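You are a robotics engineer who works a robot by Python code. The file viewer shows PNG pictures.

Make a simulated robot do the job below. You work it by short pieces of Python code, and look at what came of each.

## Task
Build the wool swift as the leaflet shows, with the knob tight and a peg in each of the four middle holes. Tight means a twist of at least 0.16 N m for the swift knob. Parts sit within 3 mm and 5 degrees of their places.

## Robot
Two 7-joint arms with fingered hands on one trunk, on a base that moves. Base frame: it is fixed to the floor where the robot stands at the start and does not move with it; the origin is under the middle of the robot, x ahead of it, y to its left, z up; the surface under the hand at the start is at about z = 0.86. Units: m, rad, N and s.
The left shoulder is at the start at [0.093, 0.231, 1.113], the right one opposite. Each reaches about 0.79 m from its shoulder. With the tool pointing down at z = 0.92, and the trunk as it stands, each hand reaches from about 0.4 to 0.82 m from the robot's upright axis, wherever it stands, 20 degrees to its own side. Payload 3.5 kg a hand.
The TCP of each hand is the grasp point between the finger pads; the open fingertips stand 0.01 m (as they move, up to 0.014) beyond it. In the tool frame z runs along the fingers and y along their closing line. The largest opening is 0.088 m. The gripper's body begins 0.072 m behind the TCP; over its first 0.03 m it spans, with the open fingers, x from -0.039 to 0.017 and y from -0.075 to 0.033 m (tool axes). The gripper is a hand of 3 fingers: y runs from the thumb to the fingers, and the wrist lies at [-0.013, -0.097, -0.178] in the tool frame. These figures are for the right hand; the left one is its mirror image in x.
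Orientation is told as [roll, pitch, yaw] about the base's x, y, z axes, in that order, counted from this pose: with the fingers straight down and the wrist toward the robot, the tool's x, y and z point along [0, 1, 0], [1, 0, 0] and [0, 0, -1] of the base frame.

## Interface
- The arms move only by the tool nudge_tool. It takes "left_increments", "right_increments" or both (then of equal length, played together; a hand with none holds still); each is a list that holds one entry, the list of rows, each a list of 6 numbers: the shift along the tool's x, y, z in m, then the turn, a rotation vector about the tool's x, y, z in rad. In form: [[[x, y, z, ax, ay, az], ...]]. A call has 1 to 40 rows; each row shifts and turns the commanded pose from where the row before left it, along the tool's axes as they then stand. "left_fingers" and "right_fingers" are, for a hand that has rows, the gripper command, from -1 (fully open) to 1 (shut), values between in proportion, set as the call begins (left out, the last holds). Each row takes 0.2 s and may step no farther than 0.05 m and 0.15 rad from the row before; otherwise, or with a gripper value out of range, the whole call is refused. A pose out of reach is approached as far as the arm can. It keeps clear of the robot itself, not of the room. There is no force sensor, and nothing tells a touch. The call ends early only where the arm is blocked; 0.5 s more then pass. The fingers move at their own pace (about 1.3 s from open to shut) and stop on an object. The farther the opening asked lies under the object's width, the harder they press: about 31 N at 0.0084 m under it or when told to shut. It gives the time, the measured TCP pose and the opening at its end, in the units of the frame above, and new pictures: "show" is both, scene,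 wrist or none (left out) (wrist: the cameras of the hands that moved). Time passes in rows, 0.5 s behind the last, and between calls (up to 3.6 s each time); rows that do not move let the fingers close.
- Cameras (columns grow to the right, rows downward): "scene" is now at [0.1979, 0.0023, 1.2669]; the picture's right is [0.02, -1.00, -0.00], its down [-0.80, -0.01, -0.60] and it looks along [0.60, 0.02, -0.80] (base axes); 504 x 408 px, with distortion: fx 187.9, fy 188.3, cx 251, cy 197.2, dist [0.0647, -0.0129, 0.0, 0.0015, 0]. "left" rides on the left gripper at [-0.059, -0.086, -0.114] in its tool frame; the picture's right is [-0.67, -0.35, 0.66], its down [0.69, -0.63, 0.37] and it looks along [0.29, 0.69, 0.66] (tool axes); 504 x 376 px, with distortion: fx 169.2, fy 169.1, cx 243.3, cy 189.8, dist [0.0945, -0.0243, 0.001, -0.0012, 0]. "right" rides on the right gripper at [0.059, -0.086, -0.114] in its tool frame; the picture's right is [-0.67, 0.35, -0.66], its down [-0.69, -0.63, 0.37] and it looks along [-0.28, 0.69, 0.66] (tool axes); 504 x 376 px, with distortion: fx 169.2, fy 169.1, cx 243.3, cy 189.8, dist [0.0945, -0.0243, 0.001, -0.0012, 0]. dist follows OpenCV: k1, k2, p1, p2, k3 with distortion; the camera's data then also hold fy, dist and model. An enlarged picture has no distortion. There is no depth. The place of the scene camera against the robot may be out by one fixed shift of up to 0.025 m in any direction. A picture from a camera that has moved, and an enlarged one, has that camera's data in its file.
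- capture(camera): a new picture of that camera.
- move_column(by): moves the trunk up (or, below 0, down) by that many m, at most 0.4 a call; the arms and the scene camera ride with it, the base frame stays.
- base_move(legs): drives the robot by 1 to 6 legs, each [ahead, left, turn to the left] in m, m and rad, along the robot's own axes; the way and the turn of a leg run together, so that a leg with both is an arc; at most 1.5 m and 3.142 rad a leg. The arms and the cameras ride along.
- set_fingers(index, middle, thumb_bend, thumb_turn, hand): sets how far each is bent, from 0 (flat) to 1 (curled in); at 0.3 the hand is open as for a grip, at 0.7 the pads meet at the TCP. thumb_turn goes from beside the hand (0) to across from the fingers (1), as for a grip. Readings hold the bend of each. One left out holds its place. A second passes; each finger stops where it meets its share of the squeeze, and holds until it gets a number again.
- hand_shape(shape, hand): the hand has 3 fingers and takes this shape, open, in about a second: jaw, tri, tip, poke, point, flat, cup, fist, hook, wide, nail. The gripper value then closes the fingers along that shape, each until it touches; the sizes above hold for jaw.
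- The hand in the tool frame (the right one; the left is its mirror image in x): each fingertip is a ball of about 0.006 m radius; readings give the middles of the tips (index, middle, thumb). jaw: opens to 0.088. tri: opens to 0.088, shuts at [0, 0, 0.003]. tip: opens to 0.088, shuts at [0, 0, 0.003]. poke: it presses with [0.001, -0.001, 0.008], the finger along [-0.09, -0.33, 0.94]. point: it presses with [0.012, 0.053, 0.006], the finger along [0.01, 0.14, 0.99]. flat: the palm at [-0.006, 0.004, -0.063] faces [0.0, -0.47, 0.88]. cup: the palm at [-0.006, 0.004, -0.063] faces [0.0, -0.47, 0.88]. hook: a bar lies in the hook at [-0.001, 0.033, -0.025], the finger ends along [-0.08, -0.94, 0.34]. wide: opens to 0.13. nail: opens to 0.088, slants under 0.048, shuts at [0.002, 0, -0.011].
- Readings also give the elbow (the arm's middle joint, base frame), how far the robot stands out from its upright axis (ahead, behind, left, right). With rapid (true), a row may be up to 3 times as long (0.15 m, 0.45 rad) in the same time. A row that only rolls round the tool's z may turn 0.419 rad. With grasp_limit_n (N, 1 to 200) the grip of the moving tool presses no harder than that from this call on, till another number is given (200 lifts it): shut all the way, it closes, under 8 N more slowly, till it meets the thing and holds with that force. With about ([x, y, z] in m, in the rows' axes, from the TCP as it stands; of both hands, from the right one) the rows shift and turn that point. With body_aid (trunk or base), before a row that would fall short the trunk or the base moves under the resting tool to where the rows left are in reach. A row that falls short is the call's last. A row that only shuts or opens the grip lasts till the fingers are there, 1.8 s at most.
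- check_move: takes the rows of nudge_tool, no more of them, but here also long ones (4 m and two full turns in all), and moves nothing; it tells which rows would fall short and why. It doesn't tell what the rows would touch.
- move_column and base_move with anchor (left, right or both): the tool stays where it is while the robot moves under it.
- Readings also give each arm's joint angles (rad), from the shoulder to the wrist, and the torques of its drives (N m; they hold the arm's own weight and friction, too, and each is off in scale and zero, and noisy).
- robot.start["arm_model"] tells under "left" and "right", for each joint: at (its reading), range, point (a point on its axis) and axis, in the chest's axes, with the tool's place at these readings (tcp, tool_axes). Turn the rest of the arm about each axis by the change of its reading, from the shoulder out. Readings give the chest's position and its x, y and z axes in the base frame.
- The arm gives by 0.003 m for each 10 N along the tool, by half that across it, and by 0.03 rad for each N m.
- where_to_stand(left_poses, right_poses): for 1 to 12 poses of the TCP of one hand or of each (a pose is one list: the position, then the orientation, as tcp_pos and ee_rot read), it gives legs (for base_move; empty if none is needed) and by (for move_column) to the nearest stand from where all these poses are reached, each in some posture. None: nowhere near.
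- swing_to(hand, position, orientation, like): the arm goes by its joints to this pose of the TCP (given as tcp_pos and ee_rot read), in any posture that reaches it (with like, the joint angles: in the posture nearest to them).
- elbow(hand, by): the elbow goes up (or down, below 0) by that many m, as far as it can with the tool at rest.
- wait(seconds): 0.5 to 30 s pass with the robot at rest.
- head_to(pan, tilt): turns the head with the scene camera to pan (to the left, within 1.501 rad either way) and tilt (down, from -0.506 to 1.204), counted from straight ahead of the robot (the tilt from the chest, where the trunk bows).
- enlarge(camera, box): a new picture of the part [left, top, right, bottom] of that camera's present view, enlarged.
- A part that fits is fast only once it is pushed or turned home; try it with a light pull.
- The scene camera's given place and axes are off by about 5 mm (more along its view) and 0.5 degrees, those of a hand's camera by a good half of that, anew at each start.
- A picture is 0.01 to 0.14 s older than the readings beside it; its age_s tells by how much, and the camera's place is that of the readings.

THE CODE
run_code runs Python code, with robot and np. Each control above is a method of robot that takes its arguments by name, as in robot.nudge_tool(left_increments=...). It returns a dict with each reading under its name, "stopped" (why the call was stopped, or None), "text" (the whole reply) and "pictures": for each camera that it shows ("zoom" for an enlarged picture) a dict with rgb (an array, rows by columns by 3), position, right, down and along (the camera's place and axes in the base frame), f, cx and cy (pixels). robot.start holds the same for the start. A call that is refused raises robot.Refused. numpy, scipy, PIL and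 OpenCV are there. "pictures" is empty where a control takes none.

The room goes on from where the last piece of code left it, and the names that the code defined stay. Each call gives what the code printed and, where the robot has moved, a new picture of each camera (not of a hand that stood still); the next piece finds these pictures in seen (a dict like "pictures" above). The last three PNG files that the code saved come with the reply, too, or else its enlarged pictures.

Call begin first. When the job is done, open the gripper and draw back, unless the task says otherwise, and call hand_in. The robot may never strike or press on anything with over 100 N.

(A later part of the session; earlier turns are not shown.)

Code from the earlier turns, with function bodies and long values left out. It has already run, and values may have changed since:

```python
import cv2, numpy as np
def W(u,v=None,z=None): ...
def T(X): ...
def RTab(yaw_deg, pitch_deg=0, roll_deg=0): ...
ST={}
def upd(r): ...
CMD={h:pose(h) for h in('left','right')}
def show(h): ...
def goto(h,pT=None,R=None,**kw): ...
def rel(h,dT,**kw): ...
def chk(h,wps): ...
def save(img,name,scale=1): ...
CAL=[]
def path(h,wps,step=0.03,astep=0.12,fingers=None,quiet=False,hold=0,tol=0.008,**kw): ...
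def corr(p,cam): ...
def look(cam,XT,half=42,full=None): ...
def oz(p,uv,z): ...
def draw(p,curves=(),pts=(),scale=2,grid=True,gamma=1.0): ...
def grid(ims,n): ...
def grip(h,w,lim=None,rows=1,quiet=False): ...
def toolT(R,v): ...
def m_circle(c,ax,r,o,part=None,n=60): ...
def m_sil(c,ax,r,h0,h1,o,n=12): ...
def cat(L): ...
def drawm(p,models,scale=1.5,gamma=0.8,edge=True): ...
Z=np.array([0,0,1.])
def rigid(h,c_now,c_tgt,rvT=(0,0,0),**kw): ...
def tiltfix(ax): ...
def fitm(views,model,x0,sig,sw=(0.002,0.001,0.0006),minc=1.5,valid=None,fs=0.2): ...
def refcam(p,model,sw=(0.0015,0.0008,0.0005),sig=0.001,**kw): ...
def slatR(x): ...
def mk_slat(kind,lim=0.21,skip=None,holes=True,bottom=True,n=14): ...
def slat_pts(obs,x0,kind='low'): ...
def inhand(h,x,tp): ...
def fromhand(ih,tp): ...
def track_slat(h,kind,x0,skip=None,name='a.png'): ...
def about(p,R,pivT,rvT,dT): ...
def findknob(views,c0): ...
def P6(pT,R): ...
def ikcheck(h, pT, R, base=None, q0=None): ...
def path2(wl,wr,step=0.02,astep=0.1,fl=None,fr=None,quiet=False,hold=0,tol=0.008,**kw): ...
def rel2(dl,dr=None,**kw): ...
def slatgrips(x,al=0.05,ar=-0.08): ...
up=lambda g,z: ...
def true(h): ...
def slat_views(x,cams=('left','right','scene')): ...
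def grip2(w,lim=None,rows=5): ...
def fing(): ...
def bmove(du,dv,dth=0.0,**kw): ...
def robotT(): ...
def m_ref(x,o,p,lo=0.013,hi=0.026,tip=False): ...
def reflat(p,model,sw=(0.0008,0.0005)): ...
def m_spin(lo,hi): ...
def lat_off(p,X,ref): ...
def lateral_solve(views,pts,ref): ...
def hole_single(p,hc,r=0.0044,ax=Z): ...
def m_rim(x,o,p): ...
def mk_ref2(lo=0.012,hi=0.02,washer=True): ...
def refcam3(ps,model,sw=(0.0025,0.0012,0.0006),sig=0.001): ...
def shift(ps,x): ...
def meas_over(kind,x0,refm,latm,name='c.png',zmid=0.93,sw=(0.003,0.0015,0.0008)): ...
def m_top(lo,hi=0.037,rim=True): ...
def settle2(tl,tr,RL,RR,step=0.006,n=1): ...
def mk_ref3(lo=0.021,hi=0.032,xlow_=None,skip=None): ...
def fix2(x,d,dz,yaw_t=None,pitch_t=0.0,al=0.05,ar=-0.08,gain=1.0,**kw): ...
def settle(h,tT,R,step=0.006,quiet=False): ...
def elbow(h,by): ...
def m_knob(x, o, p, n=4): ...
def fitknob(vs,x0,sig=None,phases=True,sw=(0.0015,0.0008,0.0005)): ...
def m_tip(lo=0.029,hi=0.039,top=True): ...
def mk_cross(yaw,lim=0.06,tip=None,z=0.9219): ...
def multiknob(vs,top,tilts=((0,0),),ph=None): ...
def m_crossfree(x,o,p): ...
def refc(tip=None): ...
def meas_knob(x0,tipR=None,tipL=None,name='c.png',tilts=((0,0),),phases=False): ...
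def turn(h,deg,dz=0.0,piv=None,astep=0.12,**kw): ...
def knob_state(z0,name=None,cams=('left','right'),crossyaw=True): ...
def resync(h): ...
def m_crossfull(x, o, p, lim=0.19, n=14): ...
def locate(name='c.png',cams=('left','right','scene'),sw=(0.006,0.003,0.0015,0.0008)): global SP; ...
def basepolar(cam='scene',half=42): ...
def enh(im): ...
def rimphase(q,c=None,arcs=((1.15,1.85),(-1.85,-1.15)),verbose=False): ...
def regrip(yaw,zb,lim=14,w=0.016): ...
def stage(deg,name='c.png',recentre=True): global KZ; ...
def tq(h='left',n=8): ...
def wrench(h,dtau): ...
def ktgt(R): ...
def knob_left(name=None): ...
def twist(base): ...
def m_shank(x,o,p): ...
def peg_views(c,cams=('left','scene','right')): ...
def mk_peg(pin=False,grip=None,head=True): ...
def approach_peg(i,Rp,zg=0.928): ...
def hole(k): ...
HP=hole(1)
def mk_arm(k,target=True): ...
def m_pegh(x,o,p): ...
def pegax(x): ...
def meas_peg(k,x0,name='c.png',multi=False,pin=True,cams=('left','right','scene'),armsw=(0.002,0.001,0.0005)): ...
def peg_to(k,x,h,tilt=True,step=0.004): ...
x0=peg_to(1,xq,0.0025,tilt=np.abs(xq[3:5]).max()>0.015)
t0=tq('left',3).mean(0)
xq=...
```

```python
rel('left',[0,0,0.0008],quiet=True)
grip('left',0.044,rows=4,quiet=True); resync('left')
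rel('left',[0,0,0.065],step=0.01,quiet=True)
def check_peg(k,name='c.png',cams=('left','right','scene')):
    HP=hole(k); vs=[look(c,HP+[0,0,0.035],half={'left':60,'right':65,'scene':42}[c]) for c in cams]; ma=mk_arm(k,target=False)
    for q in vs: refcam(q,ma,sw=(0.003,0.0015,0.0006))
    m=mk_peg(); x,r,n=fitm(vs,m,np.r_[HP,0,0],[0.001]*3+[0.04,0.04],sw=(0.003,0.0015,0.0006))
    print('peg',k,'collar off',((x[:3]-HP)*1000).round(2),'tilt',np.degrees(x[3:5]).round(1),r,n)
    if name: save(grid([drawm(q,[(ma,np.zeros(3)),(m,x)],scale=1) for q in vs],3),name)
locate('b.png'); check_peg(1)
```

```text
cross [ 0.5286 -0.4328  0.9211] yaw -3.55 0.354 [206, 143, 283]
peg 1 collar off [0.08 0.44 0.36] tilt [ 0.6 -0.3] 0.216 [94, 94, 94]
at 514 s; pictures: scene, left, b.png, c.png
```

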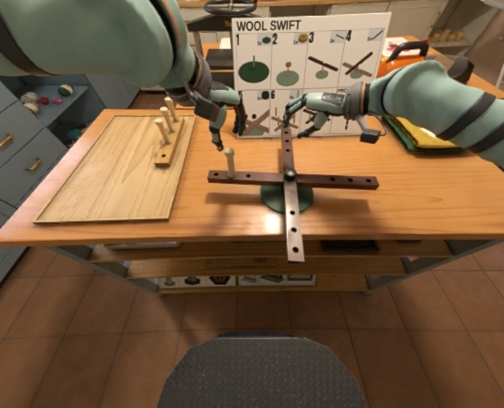

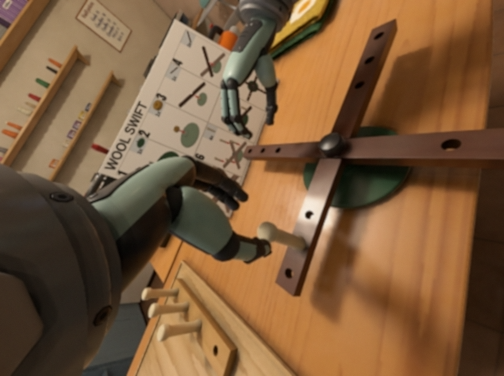

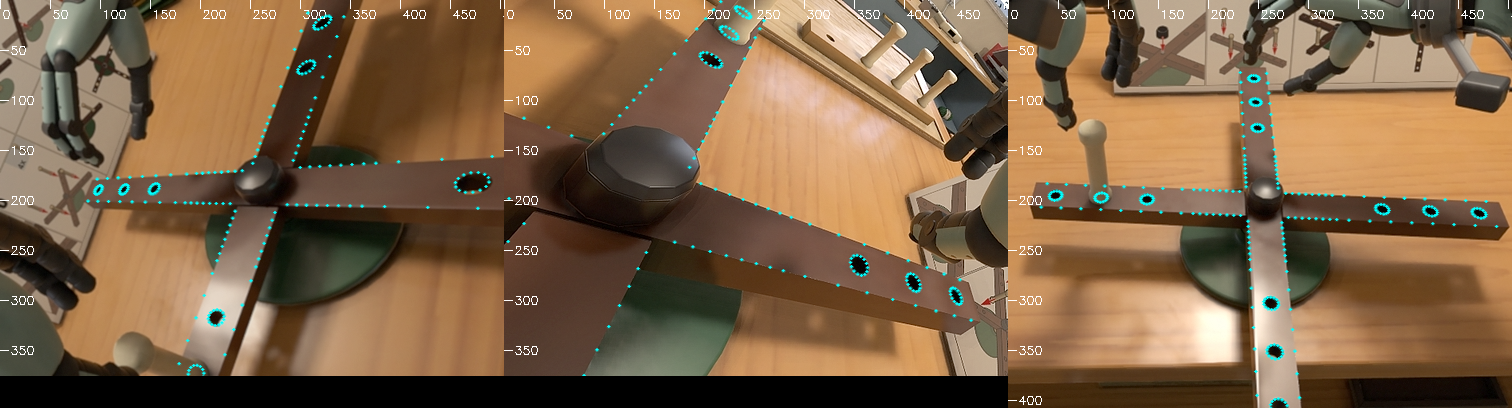

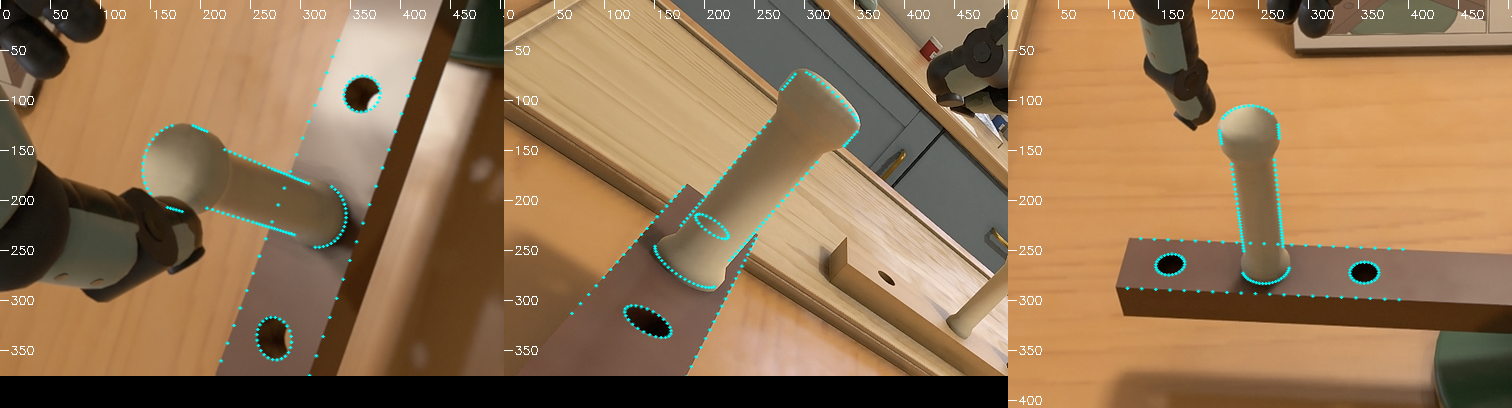

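```python
def rcam_to(pT,yaw,via=None):
    resync('right'); p=T(CMD['right'][0]); Rr=RTab(yaw,-30)
    path('right',[(W(p[0],p[1],max(p[2],1.05)),CMD['right'][1]),(W(pT[0],pT[1],1.05),Rr),(W(pT),Rr)],step=0.025,quiet=True); show('right'); print('r elbow',T(ST['right_elbow']))
def pull_peg(xp):
    t0=tq('left',2).mean(0)
    grip('left',0.006,lim=12,rows=6)
    assert 0.005<ST['left_opening']<0.017
    rel('left',[0,0,0.008],step=0.002,quiet=True)
    w=wrench('left',tq('left',2).mean(0)-t0); print(w.round(2),ST['left_opening'],ST['left_fingertips'])
    assert abs(w[2])<2.5
    rel('left',[0,0,0.016],step=0.004,quiet=True)
    c=xp[:3]+[0,0,0.024]; vs=peg_views(c+[0,0,0.02],('left','scene'))
    res=[fitm(vs,m_pegh,np.r_[c+d,0,0],[0.002]*3+[0.05,0.05],sw=(0.003,0.0015,0.0008)) for d in([0,0,0],[0.002,0,0],[-0.002,0,0],[0,0.002,0],[0,-0.002,0])]
    res.sort(key=lambda a:a[1]); x,r,n=res[0]; p,R=vs[0]['tool']
    ih=(R.T@(W(x[:3])-p),R.T@W(pegax(x))); print('in hand',ih,r,n)
    save(grid([drawm(q,[(m_pegh,x)],scale=1.2) for q in vs],2),'b.png')
    return ih
def peg_from(ih):
    p,R=true('left'); ax=T(R@ih[1]); return np.r_[T(p+R@ih[0]),ax[0]/ax[2],ax[1]/ax[2]]
rel('left',[0,0,0.035],quiet=True)
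rcam_to([0.70,-0.595,0.99],75)
resync('left'); goto('left',[0.64,-0.12,1.06],RTab(-60),step=0.025,quiet=True)
xp=approach_peg(1,RTab(-60))
```

```text
right T [ 0.7011 -0.5958  0.9898] rpy [ -0.29 -30.19  75.11] open 0.0311 err mm [ 1.1 -0.8 -0.2] rot [ 0.12 -0.29 -0.03] q [1.333, 0.803, -0.37, 0.675, 2.536, -1.77, -0.738]
r elbow [ 0.3842 -0.7279  1.05  ]
peg [ 0.7095 -0.0792  0.8843 -0.0011 -0.0044] 0.19 [93, 94] elbow [0.3835 0.0226 1.1349]
left err mm [-0.1  0.3  2.5]
at 525 s; pictures: scene, right, left, c.png
```

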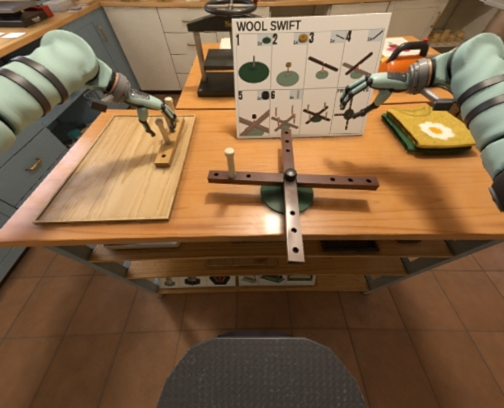

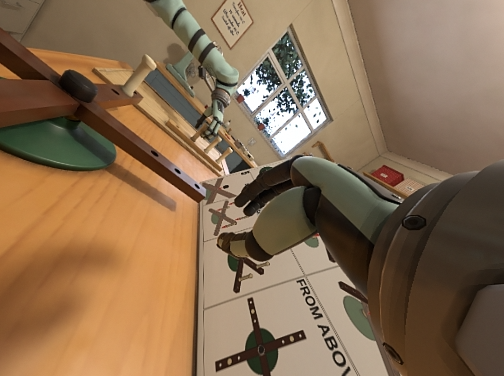

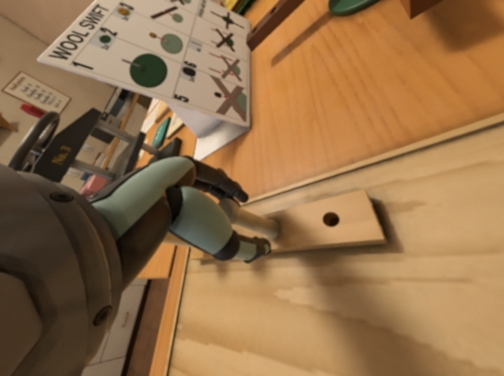

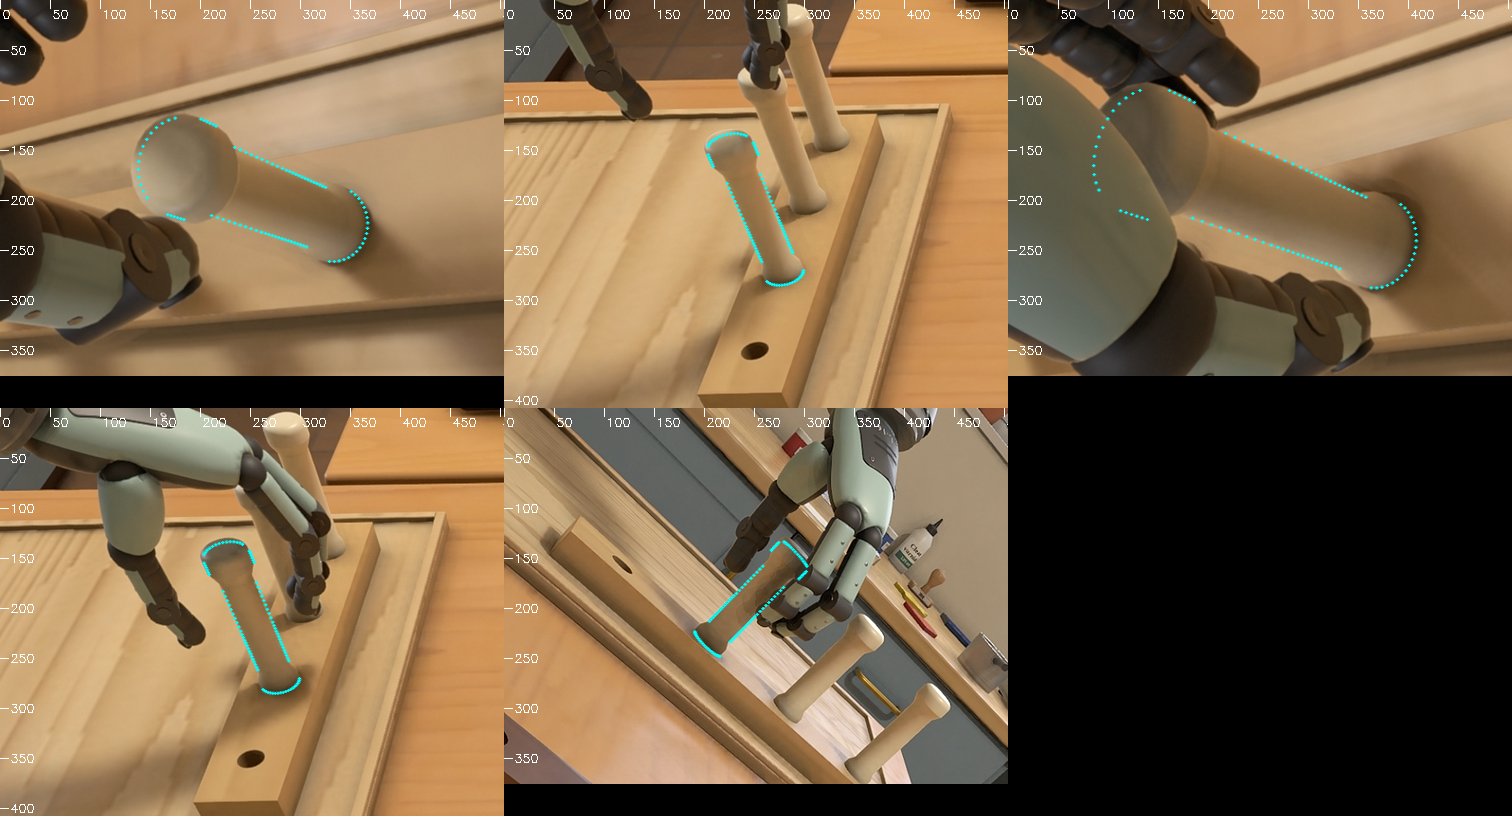

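```python
rel('left',[0,0,-0.003],quiet=True)
ih=pull_peg(xp)
def carry(k,ih,yaw=-35,via=(),h=0.022):
    resync('left'); p=T(CMD['left'][0]); Ri=RTab(yaw); g=hole(k)+[0,0,0.015+h]-toolT(Ri,ih[0])
    wps=[(W(p[0]-0.02,p[1],1.03),CMD['left'][1])]+[(W(*v[:3]),RTab(v[3])) for v in via]+[(W(g[0],g[1],1.08),Ri),(W(g),Ri)]
    path('left',wps,step=0.02,quiet=True); print('l elbow',T(ST['left_elbow']),ST['left_opening'],ST['left_fingertips'])
    return meas_peg(k,peg_from(ih),multi=True,armsw=(0.003,0.0015,0.0006))
xq,r=carry(0,ih,via=[(0.665,-0.17,1.08,-50)])
```

```text
left asked 0.006 open 0.0113 [0.68, 0.66, 0.65, 1.0] [[-0.0048, 0.0103, 0.0033], [0.009, 0.0115, 0.0033], [0.0009, -0.0102, 0.0022]] {}
[ 0.41 -0.02 -0.12  0.02  0.07 -0.05] 0.0114 [[-0.0041, 0.0102, 0.0018], [0.009, 0.0115, 0.0033], [0.0009, -0.0102, 0.0022]]
in hand (array([ 0.0019, -0.0006,  0.0414]), array([ 0.0547,  0.0419, -0.9976])) 0.267 [68, 92]
l elbow [ 0.4099 -0.151   1.1872] 0.0108 [[-0.0049, 0.0089, 0.0034], [0.0095, 0.0115, 0.0026], [0.0009, -0.0102, 0.0022]]
cams [([-0.9, 0.0, -0.5], 0.085), ([-0.2, -0.0, -0.1], 0.067), ([-0.3, 0.0, -0.4], 0.184)]
  tip off mm [-0.45  2.85 23.96] collar [ 0.26  2.65 38.94] tilt deg [ 2.7 -0.8] 0.11 [67, 87, 90] open 0.0108
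at 539 s; pictures: scene, left, b.png, c.png
```

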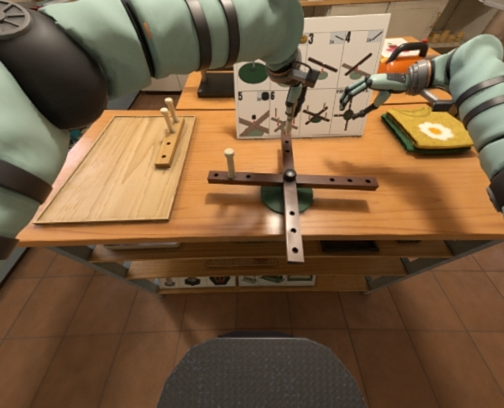

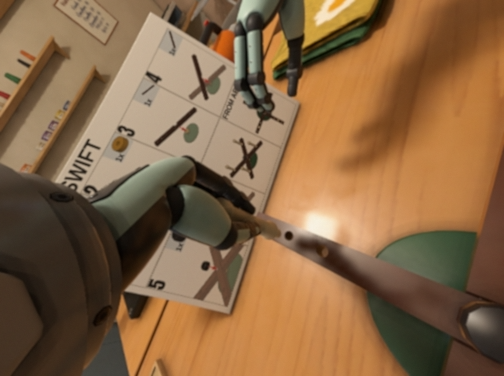

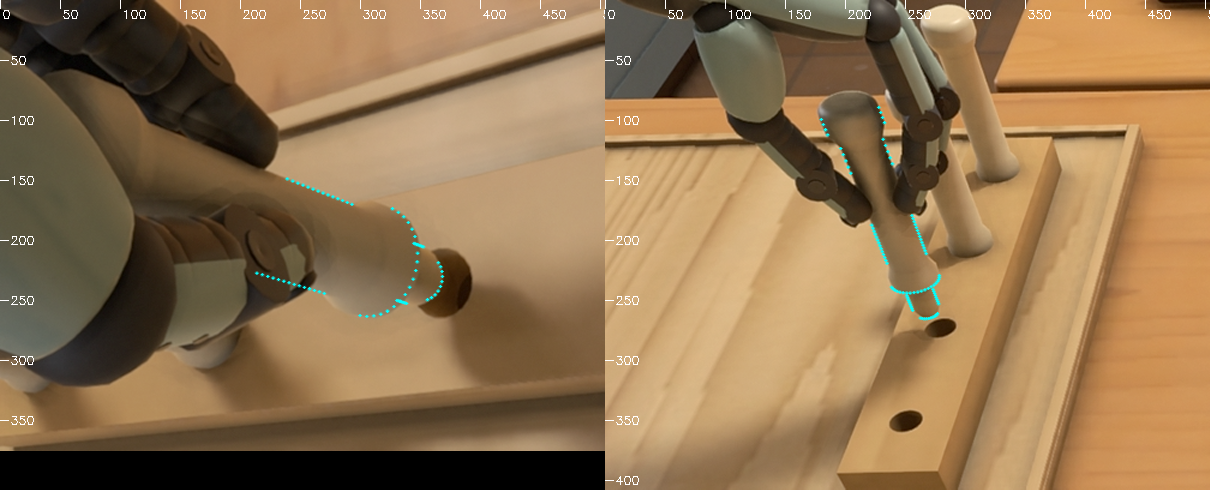

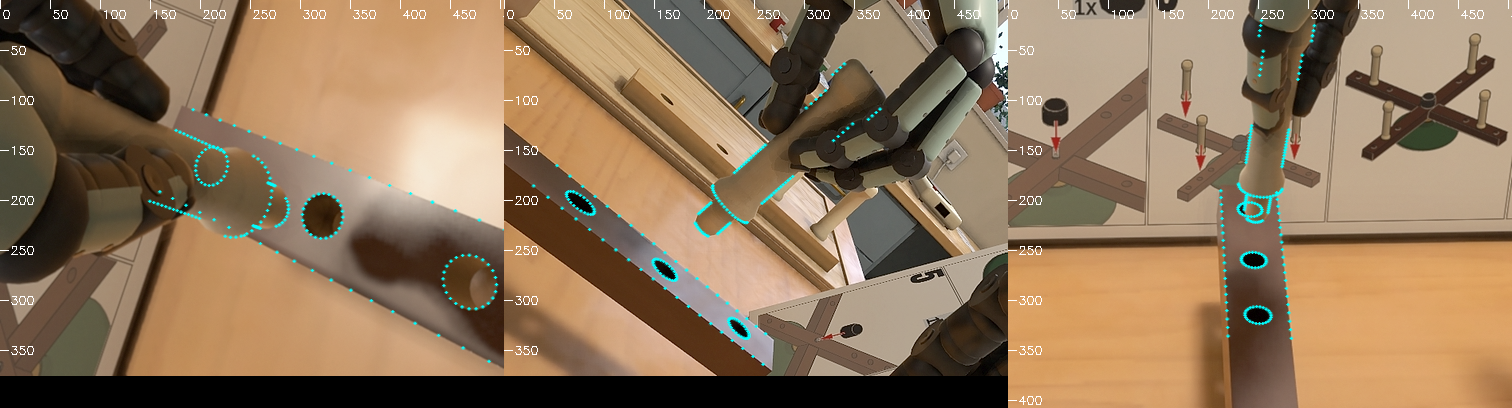

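```python
def insert(k,xq):
    HP=hole(k)
    x0=peg_to(k,xq,0.008); xq,r=meas_peg(k,x0,'b.png')
    for i in range(4):
        x0=peg_to(k,xq,0.0025,tilt=np.abs(xq[3:5]).max()>0.02); xq,r=meas_peg(k,x0,'b.png')
        d=xq[:3]-0.015*pegax(xq)-HP
        assert r<0.3
        if np.linalg.norm(d[:2])<0.0006: break
    else: raise Exception('not centred')
    t0=tq('left',2).mean(0)
    for i in range(8):
        z0=xq[2]; dz=-min(0.006 if i==0 else 0.0045,max(0.0015,z0-HP[2]+0.001)); d=(xq[:3]-0.015*pegax(xq)-HP)[:2]*(0.7 if i==0 else 0.4)
        rel('left',[-d[0],-d[1],dz],step=0.0015,quiet=True)
        w=wrench('left',tq('left',2).mean(0)-t0); print('F',w[:3].round(1))
        xq,r=meas_peg(k,np.r_[HP[:2],max(z0+dz,HP[2]-0.0008),xq[3:5]],pin=False,armsw=(0.003,0.0015,0.0006))
        if xq[2]-HP[2]<-0.0004: return xq,True
        if xq[2]-HP[2]<0.0005 and z0-xq[2]<0.0005: return xq,True
        if w[2]<-3 or (dz<-0.003 and z0-xq[2]<-dz*0.35): print('resistance'); return xq,False
    return xq,False
xq,ok=insert(0,xq); print(ok)
```

```text
cams [([-0.6, 0.2, -0.5], 0.112), ([-0.8, -0.4, -1.2], 0.077), ([-0.2, 0.0, -0.4], 0.136)]
  tip off mm [-1.25 -1.38  7.61] collar [-1.25 -1.39 22.61] tilt deg [-0.  -0.1] 0.114 [66, 85, 88] open 0.0108
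cams [([-0.6, 0.5, -0.4], 0.112), ([-0.8, -0.4, -1.2], 0.089), ([-0.3, -0.1, -0.4], 0.156)]
  tip off mm [ 0.67 -0.56  1.44] collar [ 0.7  -0.57 16.44] tilt deg [ 0.1 -0. ] 0.103 [68, 88, 89] open 0.0108
cams [([-0.6, -0.1, -0.4], 0.092), ([-0.8, -0.4, -1.1], 0.074), ([-0.3, -0.1, -0.4], 0.151)]
  tip off mm [-0.39  0.71  2.98] collar [-0.38  0.7  17.98] tilt deg [ 0. -0.] 0.116 [67, 86, 88] open 0.0108
cams [([-0.2, 0.2, -0.2], 0.08), ([-0.9, -0.4, -1.2], 0.077), ([-0.3, -0.2, -0.4], 0.169)]
  tip off mm [-0.18 -0.16  2.86] collar [-0.16 -0.14 17.86] tilt deg [0.1 0.1] 0.112 [67, 88, 89] open 0.0108
F [ 0.5 -0.2 -0.2]
cams [([-0.9, 0.3, -0.6], 0.106), ([-0.8, -0.4, -1.2], 0.066), ([-0.3, -0.3, -0.4], 0.169)]
  tip off mm [ 0.65 -0.29 -3.66] collar [ 0.72 -0.29 11.34] tilt deg [ 0.2 -0. ] 0.124 [42, 62, 62] open 0.0108
F [ 0.8 -0.2 -0. ]
cams [([-0.4, 0.0, -0.3], 0.122), ([-0.8, -0.5, -1.3], 0.067), ([-0.3, -0.4, -0.4], 0.165)]
  tip off mm [ 0.51 -0.39 -8.43] collar [ 0.38 -0.13  6.56] tilt deg [-0.5  1. ] 0.134 [44, 62, 63] open 0.0099
F [ 1.7 -1.5 -0.3]
cams [([-0.4, -1.1, -0.3], 0.249), ([-0.6, -0.7, -1.6], 0.146), ([-0.4, -1.3, -0.2], 0.319)]
  tip off mm [  0.13  -0.26 -13.03] collar [-0.01  0.16  1.96] tilt deg [-0.5  1.6] 0.117 [43, 62, 65] open 0.0097
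F [ 1.  -0.8 -0.3]
cams [([-0.2, -2.0, -0.2], 0.227), ([-0.5, -0.7, -1.6], 0.135), ([-0.4, -1.3, -0.2], 0.308)]
  tip off mm [  0.52  -0.16 -14.94] collar [0.44 0.13 0.06] tilt deg [-0.3  1.1] 0.108 [43, 62, 63] open 0.0112
F [ 1.1 -1.1 -0.3]
cams [([-0.5, -1.1, -0.5], 0.196), ([-0.3, -0.7, -1.6], 0.124), ([-0.3, -0.9, -0.1], 0.211)]
  tip off mm [  0.59   0.23 -15.86] collar [ 0.46  0.41 -0.86] tilt deg [-0.5  0.7] 0.138 [42, 62, 62] open 0.0113
True
at 553 s; pictures: scene, left, b.png, c.png
```

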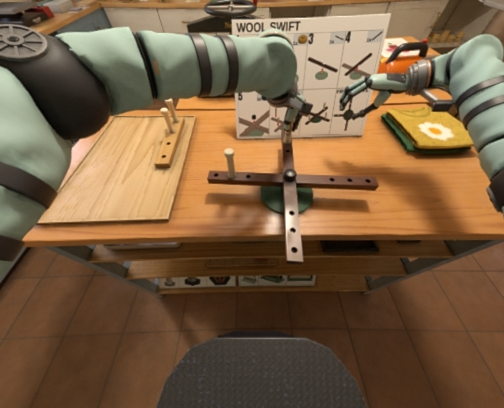

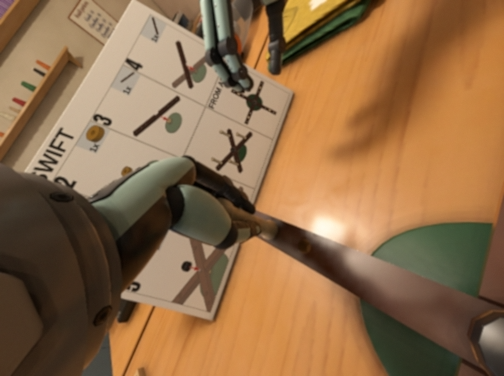

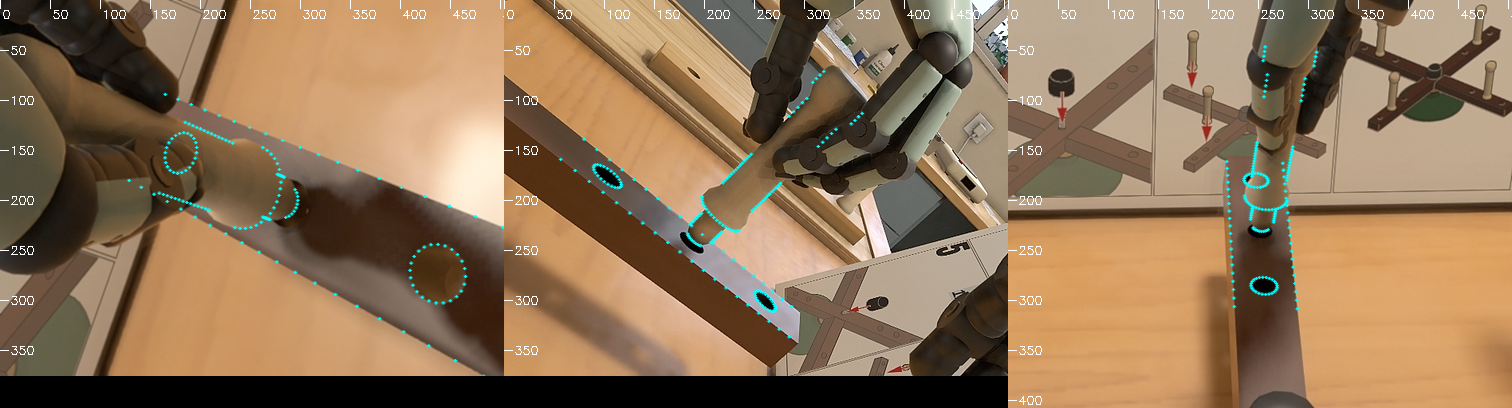

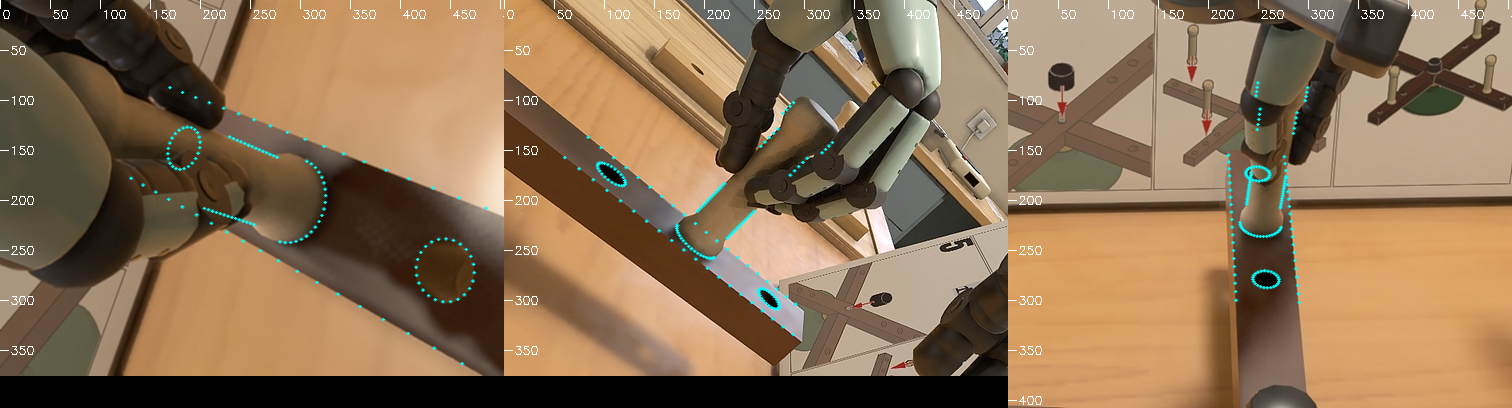

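```python
def release_peg(k):
    grip('left',0.044,rows=4,quiet=True); resync('left')
    rel('left',[0,0,0.068],step=0.01,quiet=True)
    locate(None); check_peg(k,'b.png')
    rel('left',[0,0,0.05],quiet=True)
release_peg(0)
resync('left'); goto('left',[0.58,-0.22,1.10],RTab(-55),step=0.025,quiet=True)
resync('right'); path('right',[(W(0.66,-0.61,1.08),RTab(70,-25)),(W(0.50,-0.66,1.12),RTab(50,-15))],step=0.025,quiet=True)
print(T(ST['left_elbow']),T(ST['right_elbow']))
bmove(0.0,-0.22-robotT()[1]); bmove(0.08-robotT()[0],0)
xp=approach_peg(2,RTab(-60),zg=0.9265)
```

```text
cross [ 0.5295 -0.4328  0.9208] yaw -3.39 0.412 [83, 178, 280]
peg 0 collar off [-0.1   0.77 -0.18] tilt [ 1.  -0.2] 0.196 [94, 94, 93]
[0.3336 0.0619 1.2156] [ 0.1791 -0.8802  1.1465]
robot [ 0.0234 -0.2156] 0.008 None {}
robot [ 0.0806 -0.2203] 0.006 None {}
peg [ 0.7692 -0.0776  0.8843  0.0283 -0.0043] 0.256 [94, 94] elbow [0.4631 0.112  1.1383]
left err mm [-0.2 -0.6 -0.1]
at 571 s; pictures: scene, right, left, b.png, c.png
```

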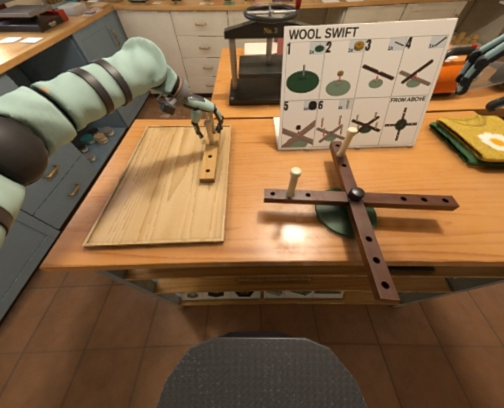

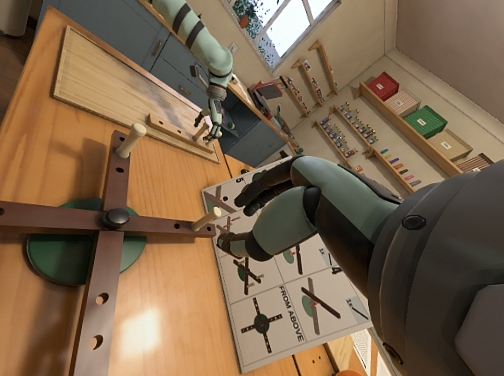

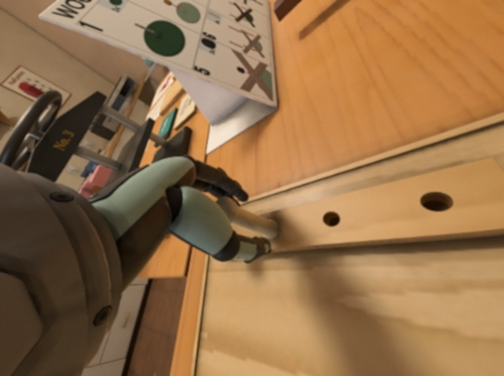

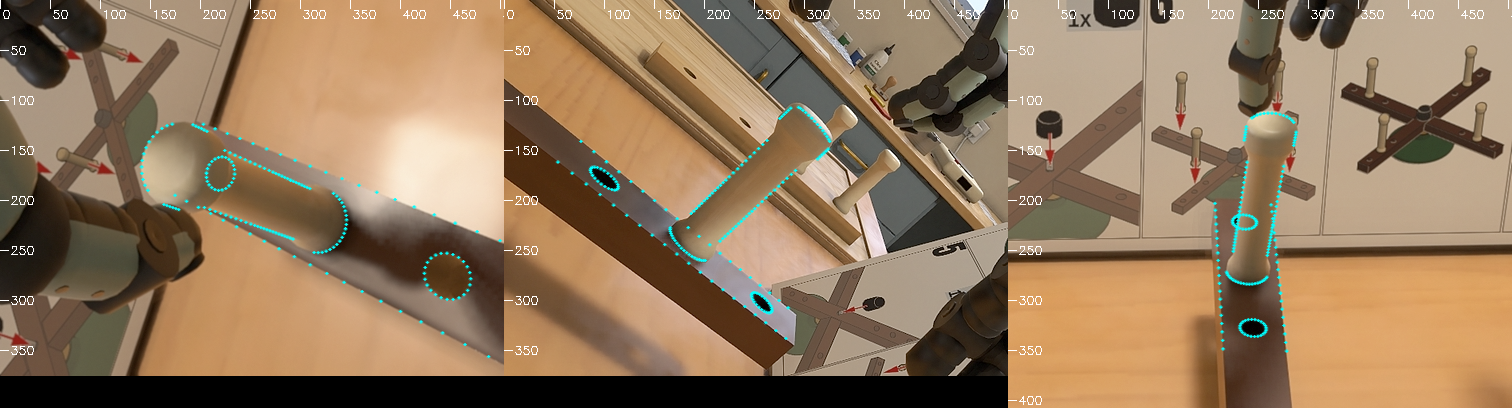

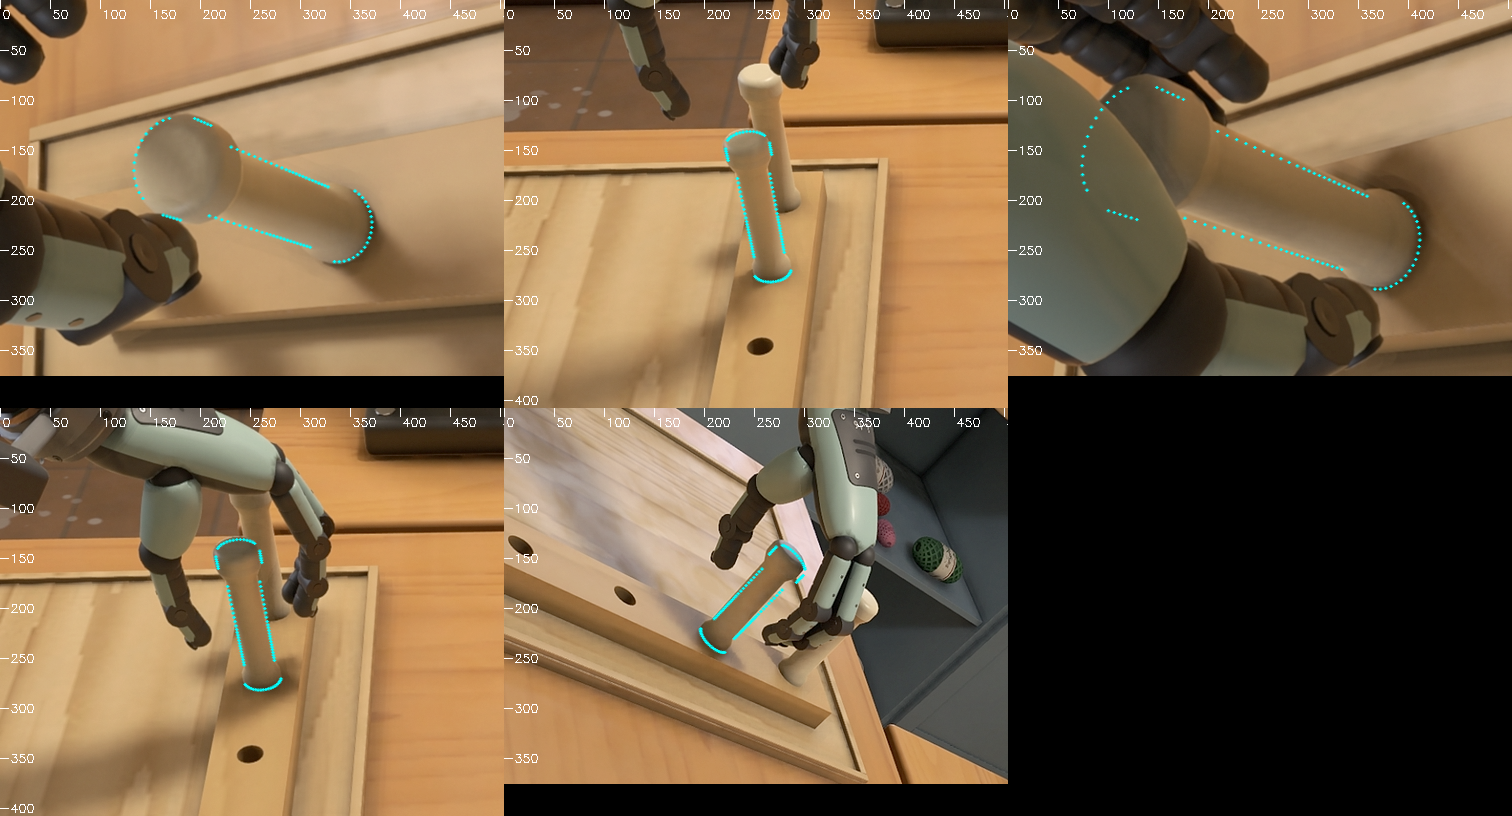

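```python
def mk_peg(pin=False,grip=None,head=True):
    def m(x,o,p):
        c=x[:3]; ax=np.array([x[3],x[4],1.]); ax/=np.linalg.norm(ax); L=[]
        L.append(m_sil(c,ax,0.0079,0.011,0.056,o,n=24))
        L.append(m_circle(c+0.0003*ax,ax,0.0098,o,part=(-1.3,1.3),n=20))
        L.append(m_sil(c,ax,0.0107,0.066,0.072,o,n=6)); L.append(m_circle(c+0.0745*ax,ax,0.0097,o,part=(2.0,2*np.pi-2.0),n=14))
        return cat(L)
    return m
rel('left',[-0.001,0,0],quiet=True)
ih=pull_peg(xp)
resync('left'); p=T(CMD['left'][0])
path('left',[(W(p[0]-0.02,p[1],1.03),CMD['left'][1]),(W(0.62,-0.08,1.12),RTab(-45))],step=0.02,quiet=True)
r=upd(robot.head_to(pan=-1.5,tilt=0.75)); s1=corr(r['pictures']['scene'],'scene')
r=upd(robot.head_to(pan=0.0,tilt=0.72))
k=18; c18=CAL[k]['cf']
save(grid([draw(s1,scale=1.4),draw(c18,scale=1.4)],2),'c.png')
```

```text
left asked 0.006 open 0.012 [0.68, 0.65, 0.65, 1.0] [[-0.005, 0.0107, 0.0025], [0.0098, 0.0102, 0.003], [0.0, -0.011, 0.0021]] {}
[ 5.23 -0.11  0.08  0.    0.93 -0.5 ] 0.012 [[-0.0041, 0.009, 0.003], [0.0085, 0.012, 0.003], [0.0, -0.011, 0.0021]]
in hand (array([ 0.0046, -0.0012,  0.0413]), array([-0.0086,  0.0391, -0.9992])) 0.123 [65, 92]
at 586 s; pictures: scene, left, b.png, c.png
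```

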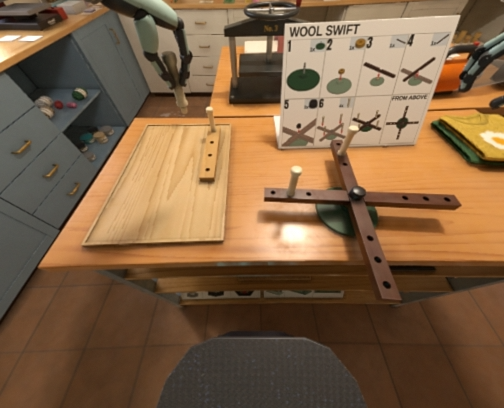

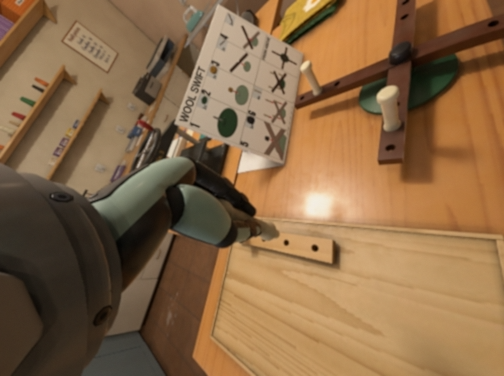

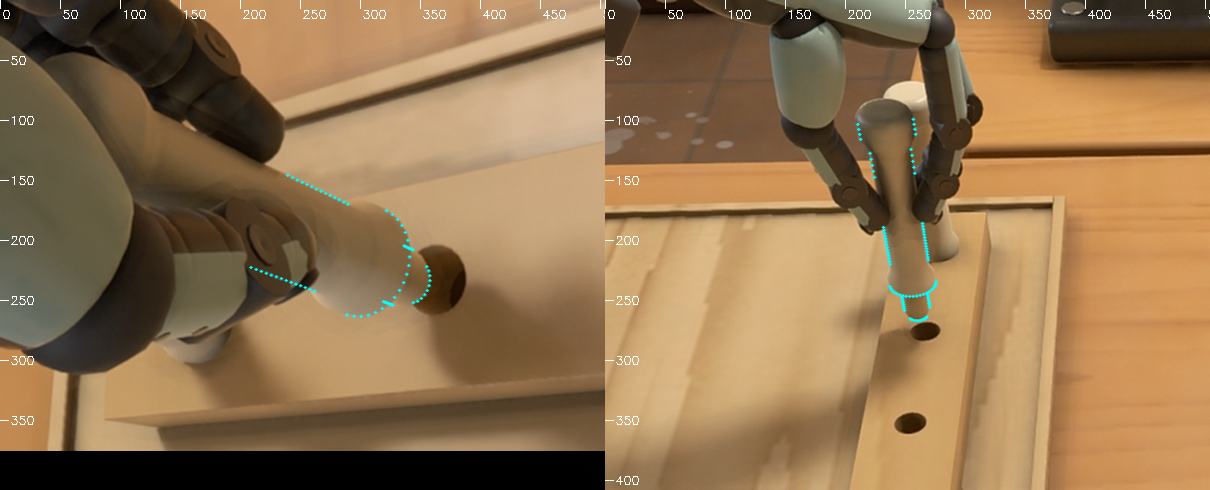

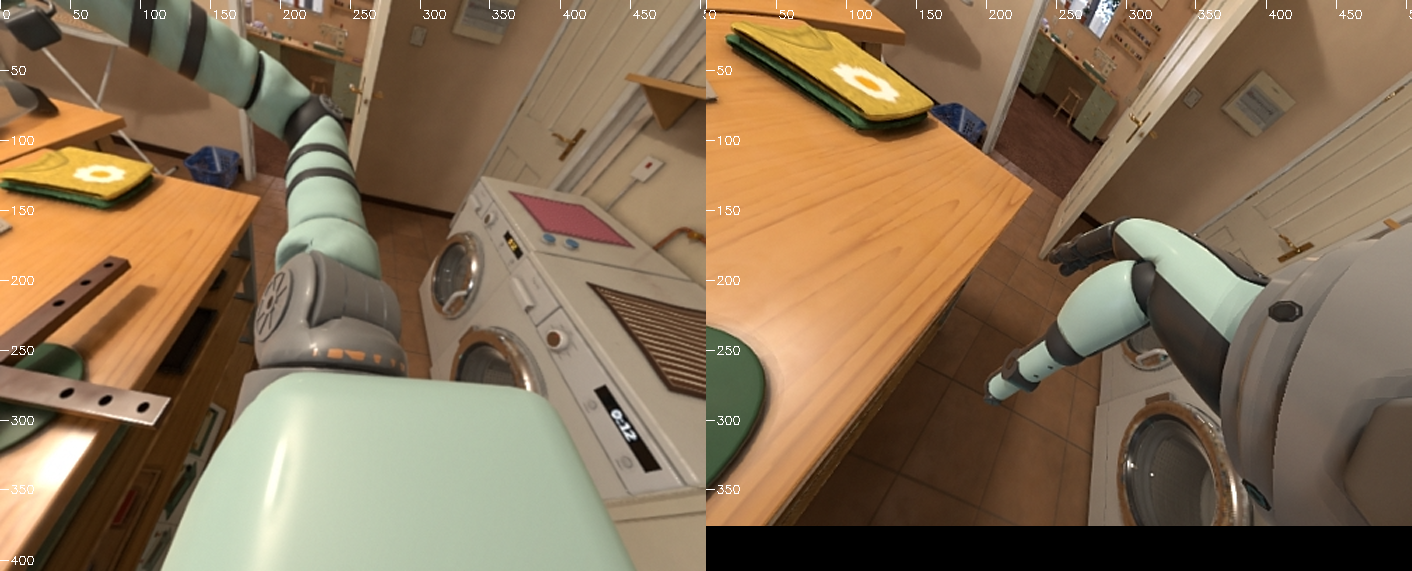

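```python
print('floor line',[oz(s1,uv,0)[:2] for uv in[(300,208),(308,255)]],[oz(c18,uv,0)[:2] for uv in[(279,290),(274,370)]])
print('top edge',[oz(s1,uv,0.85)[:2] for uv in[(345,127),(400,206),(500,350)]])
print('door',[oz(s1,uv,0.45)[:2] for uv in[(324,262),(306,200)]])
print(ST['stands out'],robotT())
```

```text
floor line [array([-0.4626, -1.6636]), array([-0.4662, -1.145 ])] [array([-0.4698, -1.0736]), array([-0.48  , -0.6641])]
top edge [array([-0.4359, -1.6278]), array([-0.4388, -0.8859]), array([-0.4298, -0.451 ])]
door [array([-0.3142, -0.8291]), array([-0.2844, -1.2774])]
[0.582, 0.247, 0.491, 0.594] [ 0.0805 -0.2203]
at 586 s; pictures: none, as the robot has not moved
```

```python
bmove(0.003-robotT()[0],0); bmove(0.0,-0.36-robotT()[1])
resync('left'); resync('right'); show('left'); show('right')
HP=hole(2); print(HP)
for yaw in(-45,-60,-75):
    Ri=RTab(yaw); g=HP-toolT(Ri,ih[0]); print(yaw)
    chk('left',[([g[0],g[1],1.09],Ri),([g[0],g[1],1.0],Ri),([g[0],g[1],0.96],Ri)])
chk('right',[([0.47,-0.59,1.05],RTab(65,-30)),([0.47,-0.585,0.99],RTab(65,-30))]);
```

```text
robot [ 0.008  -0.2191] 0.004 None {}
robot [ 0.0061 -0.3542] 0.007 None {}
left T [ 0.5449 -0.2208  1.1193] rpy [  0.17   0.23 -44.81] open 0.0069 err mm [ 0.  -0.3 -0.1] rot [-0.07  0.02  0.06] q [2.051, 1.258, -1.344, 1.717, 2.265, -1.326, 0.545]
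right T [ 0.4796 -0.6653  1.1204] rpy [  0.   -14.73  49.73] open 0.0311 err mm [-0.1 -1.1  0.9] rot [-0.02  0.02  0.01] q [0.702, 1.707, 0.012, 1.855, 2.534, -1.321, 0.023]
[ 0.3898 -0.4245  0.9219]
-45
every row is in reach
left fingertips at the last pose, as now bent (base frame): [[0.52, -0.27, 0.956], [0.53, -0.258, 0.955], [0.505, -0.257, 0.956]]
-60
every row is in reach
left fingertips at the last pose, as now bent (base frame): [[0.517, -0.27, 0.956], [0.529, -0.262, 0.955], [0.505, -0.255, 0.956]]
-75
every row is in reach
left fingertips at the last pose, as now bent (base frame): [[0.514, -0.27, 0.956], [0.527, -0.265, 0.955], [0.506, -0.252, 0.956]]
every row is in reach
right fingertips at the last pose, as now bent (base frame): [[0.645, -0.358, 0.999], [0.659, -0.359, 0.998], [0.647, -0.396, 0.978]]
at 589 s; pictures: scene, right, left
```

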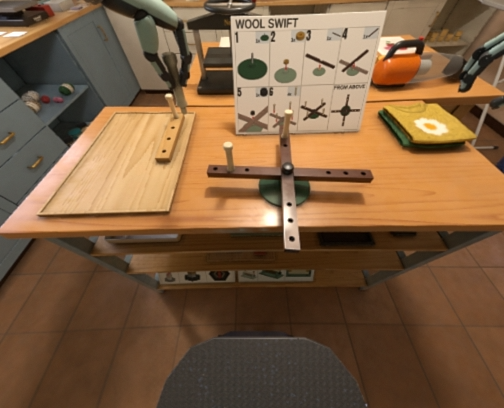

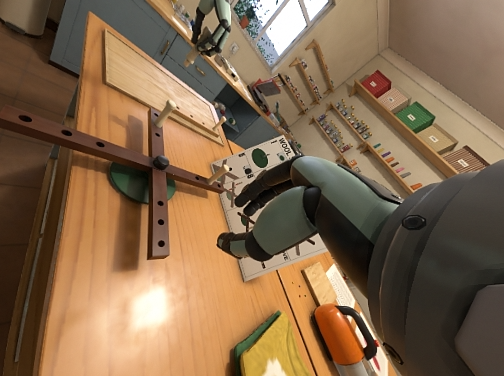

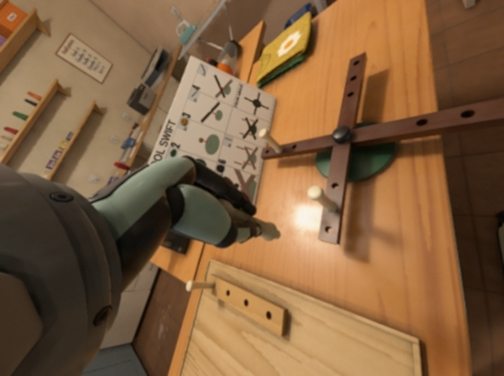

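```python
def carry(k,ih,yaw=-35,via=(),h=0.022):
    resync('left'); Ri=RTab(yaw); g=hole(k)+[0,0,0.015+h]-toolT(Ri,ih[0])
    wps=[(W(*v[:3]),RTab(v[3])) for v in via]+[(W(g[0],g[1],1.10),Ri),(W(g),Ri)]
    path('left',wps,step=0.02,quiet=True); print('l elbow',T(ST['left_elbow']),ST['left_opening'],ST['left_fingertips'])
    return meas_peg(k,peg_from(ih),multi=True,armsw=(0.003,0.0015,0.0006))
locate(None)
elbow('right',0.06)
rcam_to([0.47,-0.585,0.99],65)
xq,r=carry(2,ih,yaw=-60)
```

```text
cross [ 0.529  -0.4327  0.9215] yaw -3.45 0.507 [265, 286, 285]
elbow [ 0.1343 -0.8757  1.1996] None {}
right T [ 0.4797 -0.6657  1.12  ] rpy [  0.   -14.84  49.73] open 0.0311 err mm [-0.  -1.4  0.5] rot [ 0.06 -0.05  0.01] q [1.257, 1.906, -0.724, 1.895, 2.679, -1.107, -0.211]
right T [ 0.4673 -0.587   0.9919] rpy [  0.29 -30.08  65.09] open 0.0311 err mm [-2.7 -2.   1.9] rot [0.18 0.19 0.23] q [0.483, 1.567, -0.258, 2.042, 2.634, -0.754, -0.77]
r elbow [ 0.1545 -0.8905  1.0936]
l elbow [ 0.3662 -0.0534  1.2333] 0.0076 [[-0.0051, 0.007, 0.0015], [0.0092, 0.0119, 0.004], [-0.0002, -0.0094, 0.0034]]
cams [([-0.4, 1.1, -0.5], 0.134), ([0.4, -0.2, -0.3], 0.088), ([-0.0, 0.2, -0.0], 0.139)]
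  tip off mm [ 1.42 -1.83 22.38] collar [ 1.8  -1.72 37.38] tilt deg [1.5 0.4] 0.116 [71, 85, 45] open 0.0076
at 598 s; pictures: scene, right, left, c.png
```

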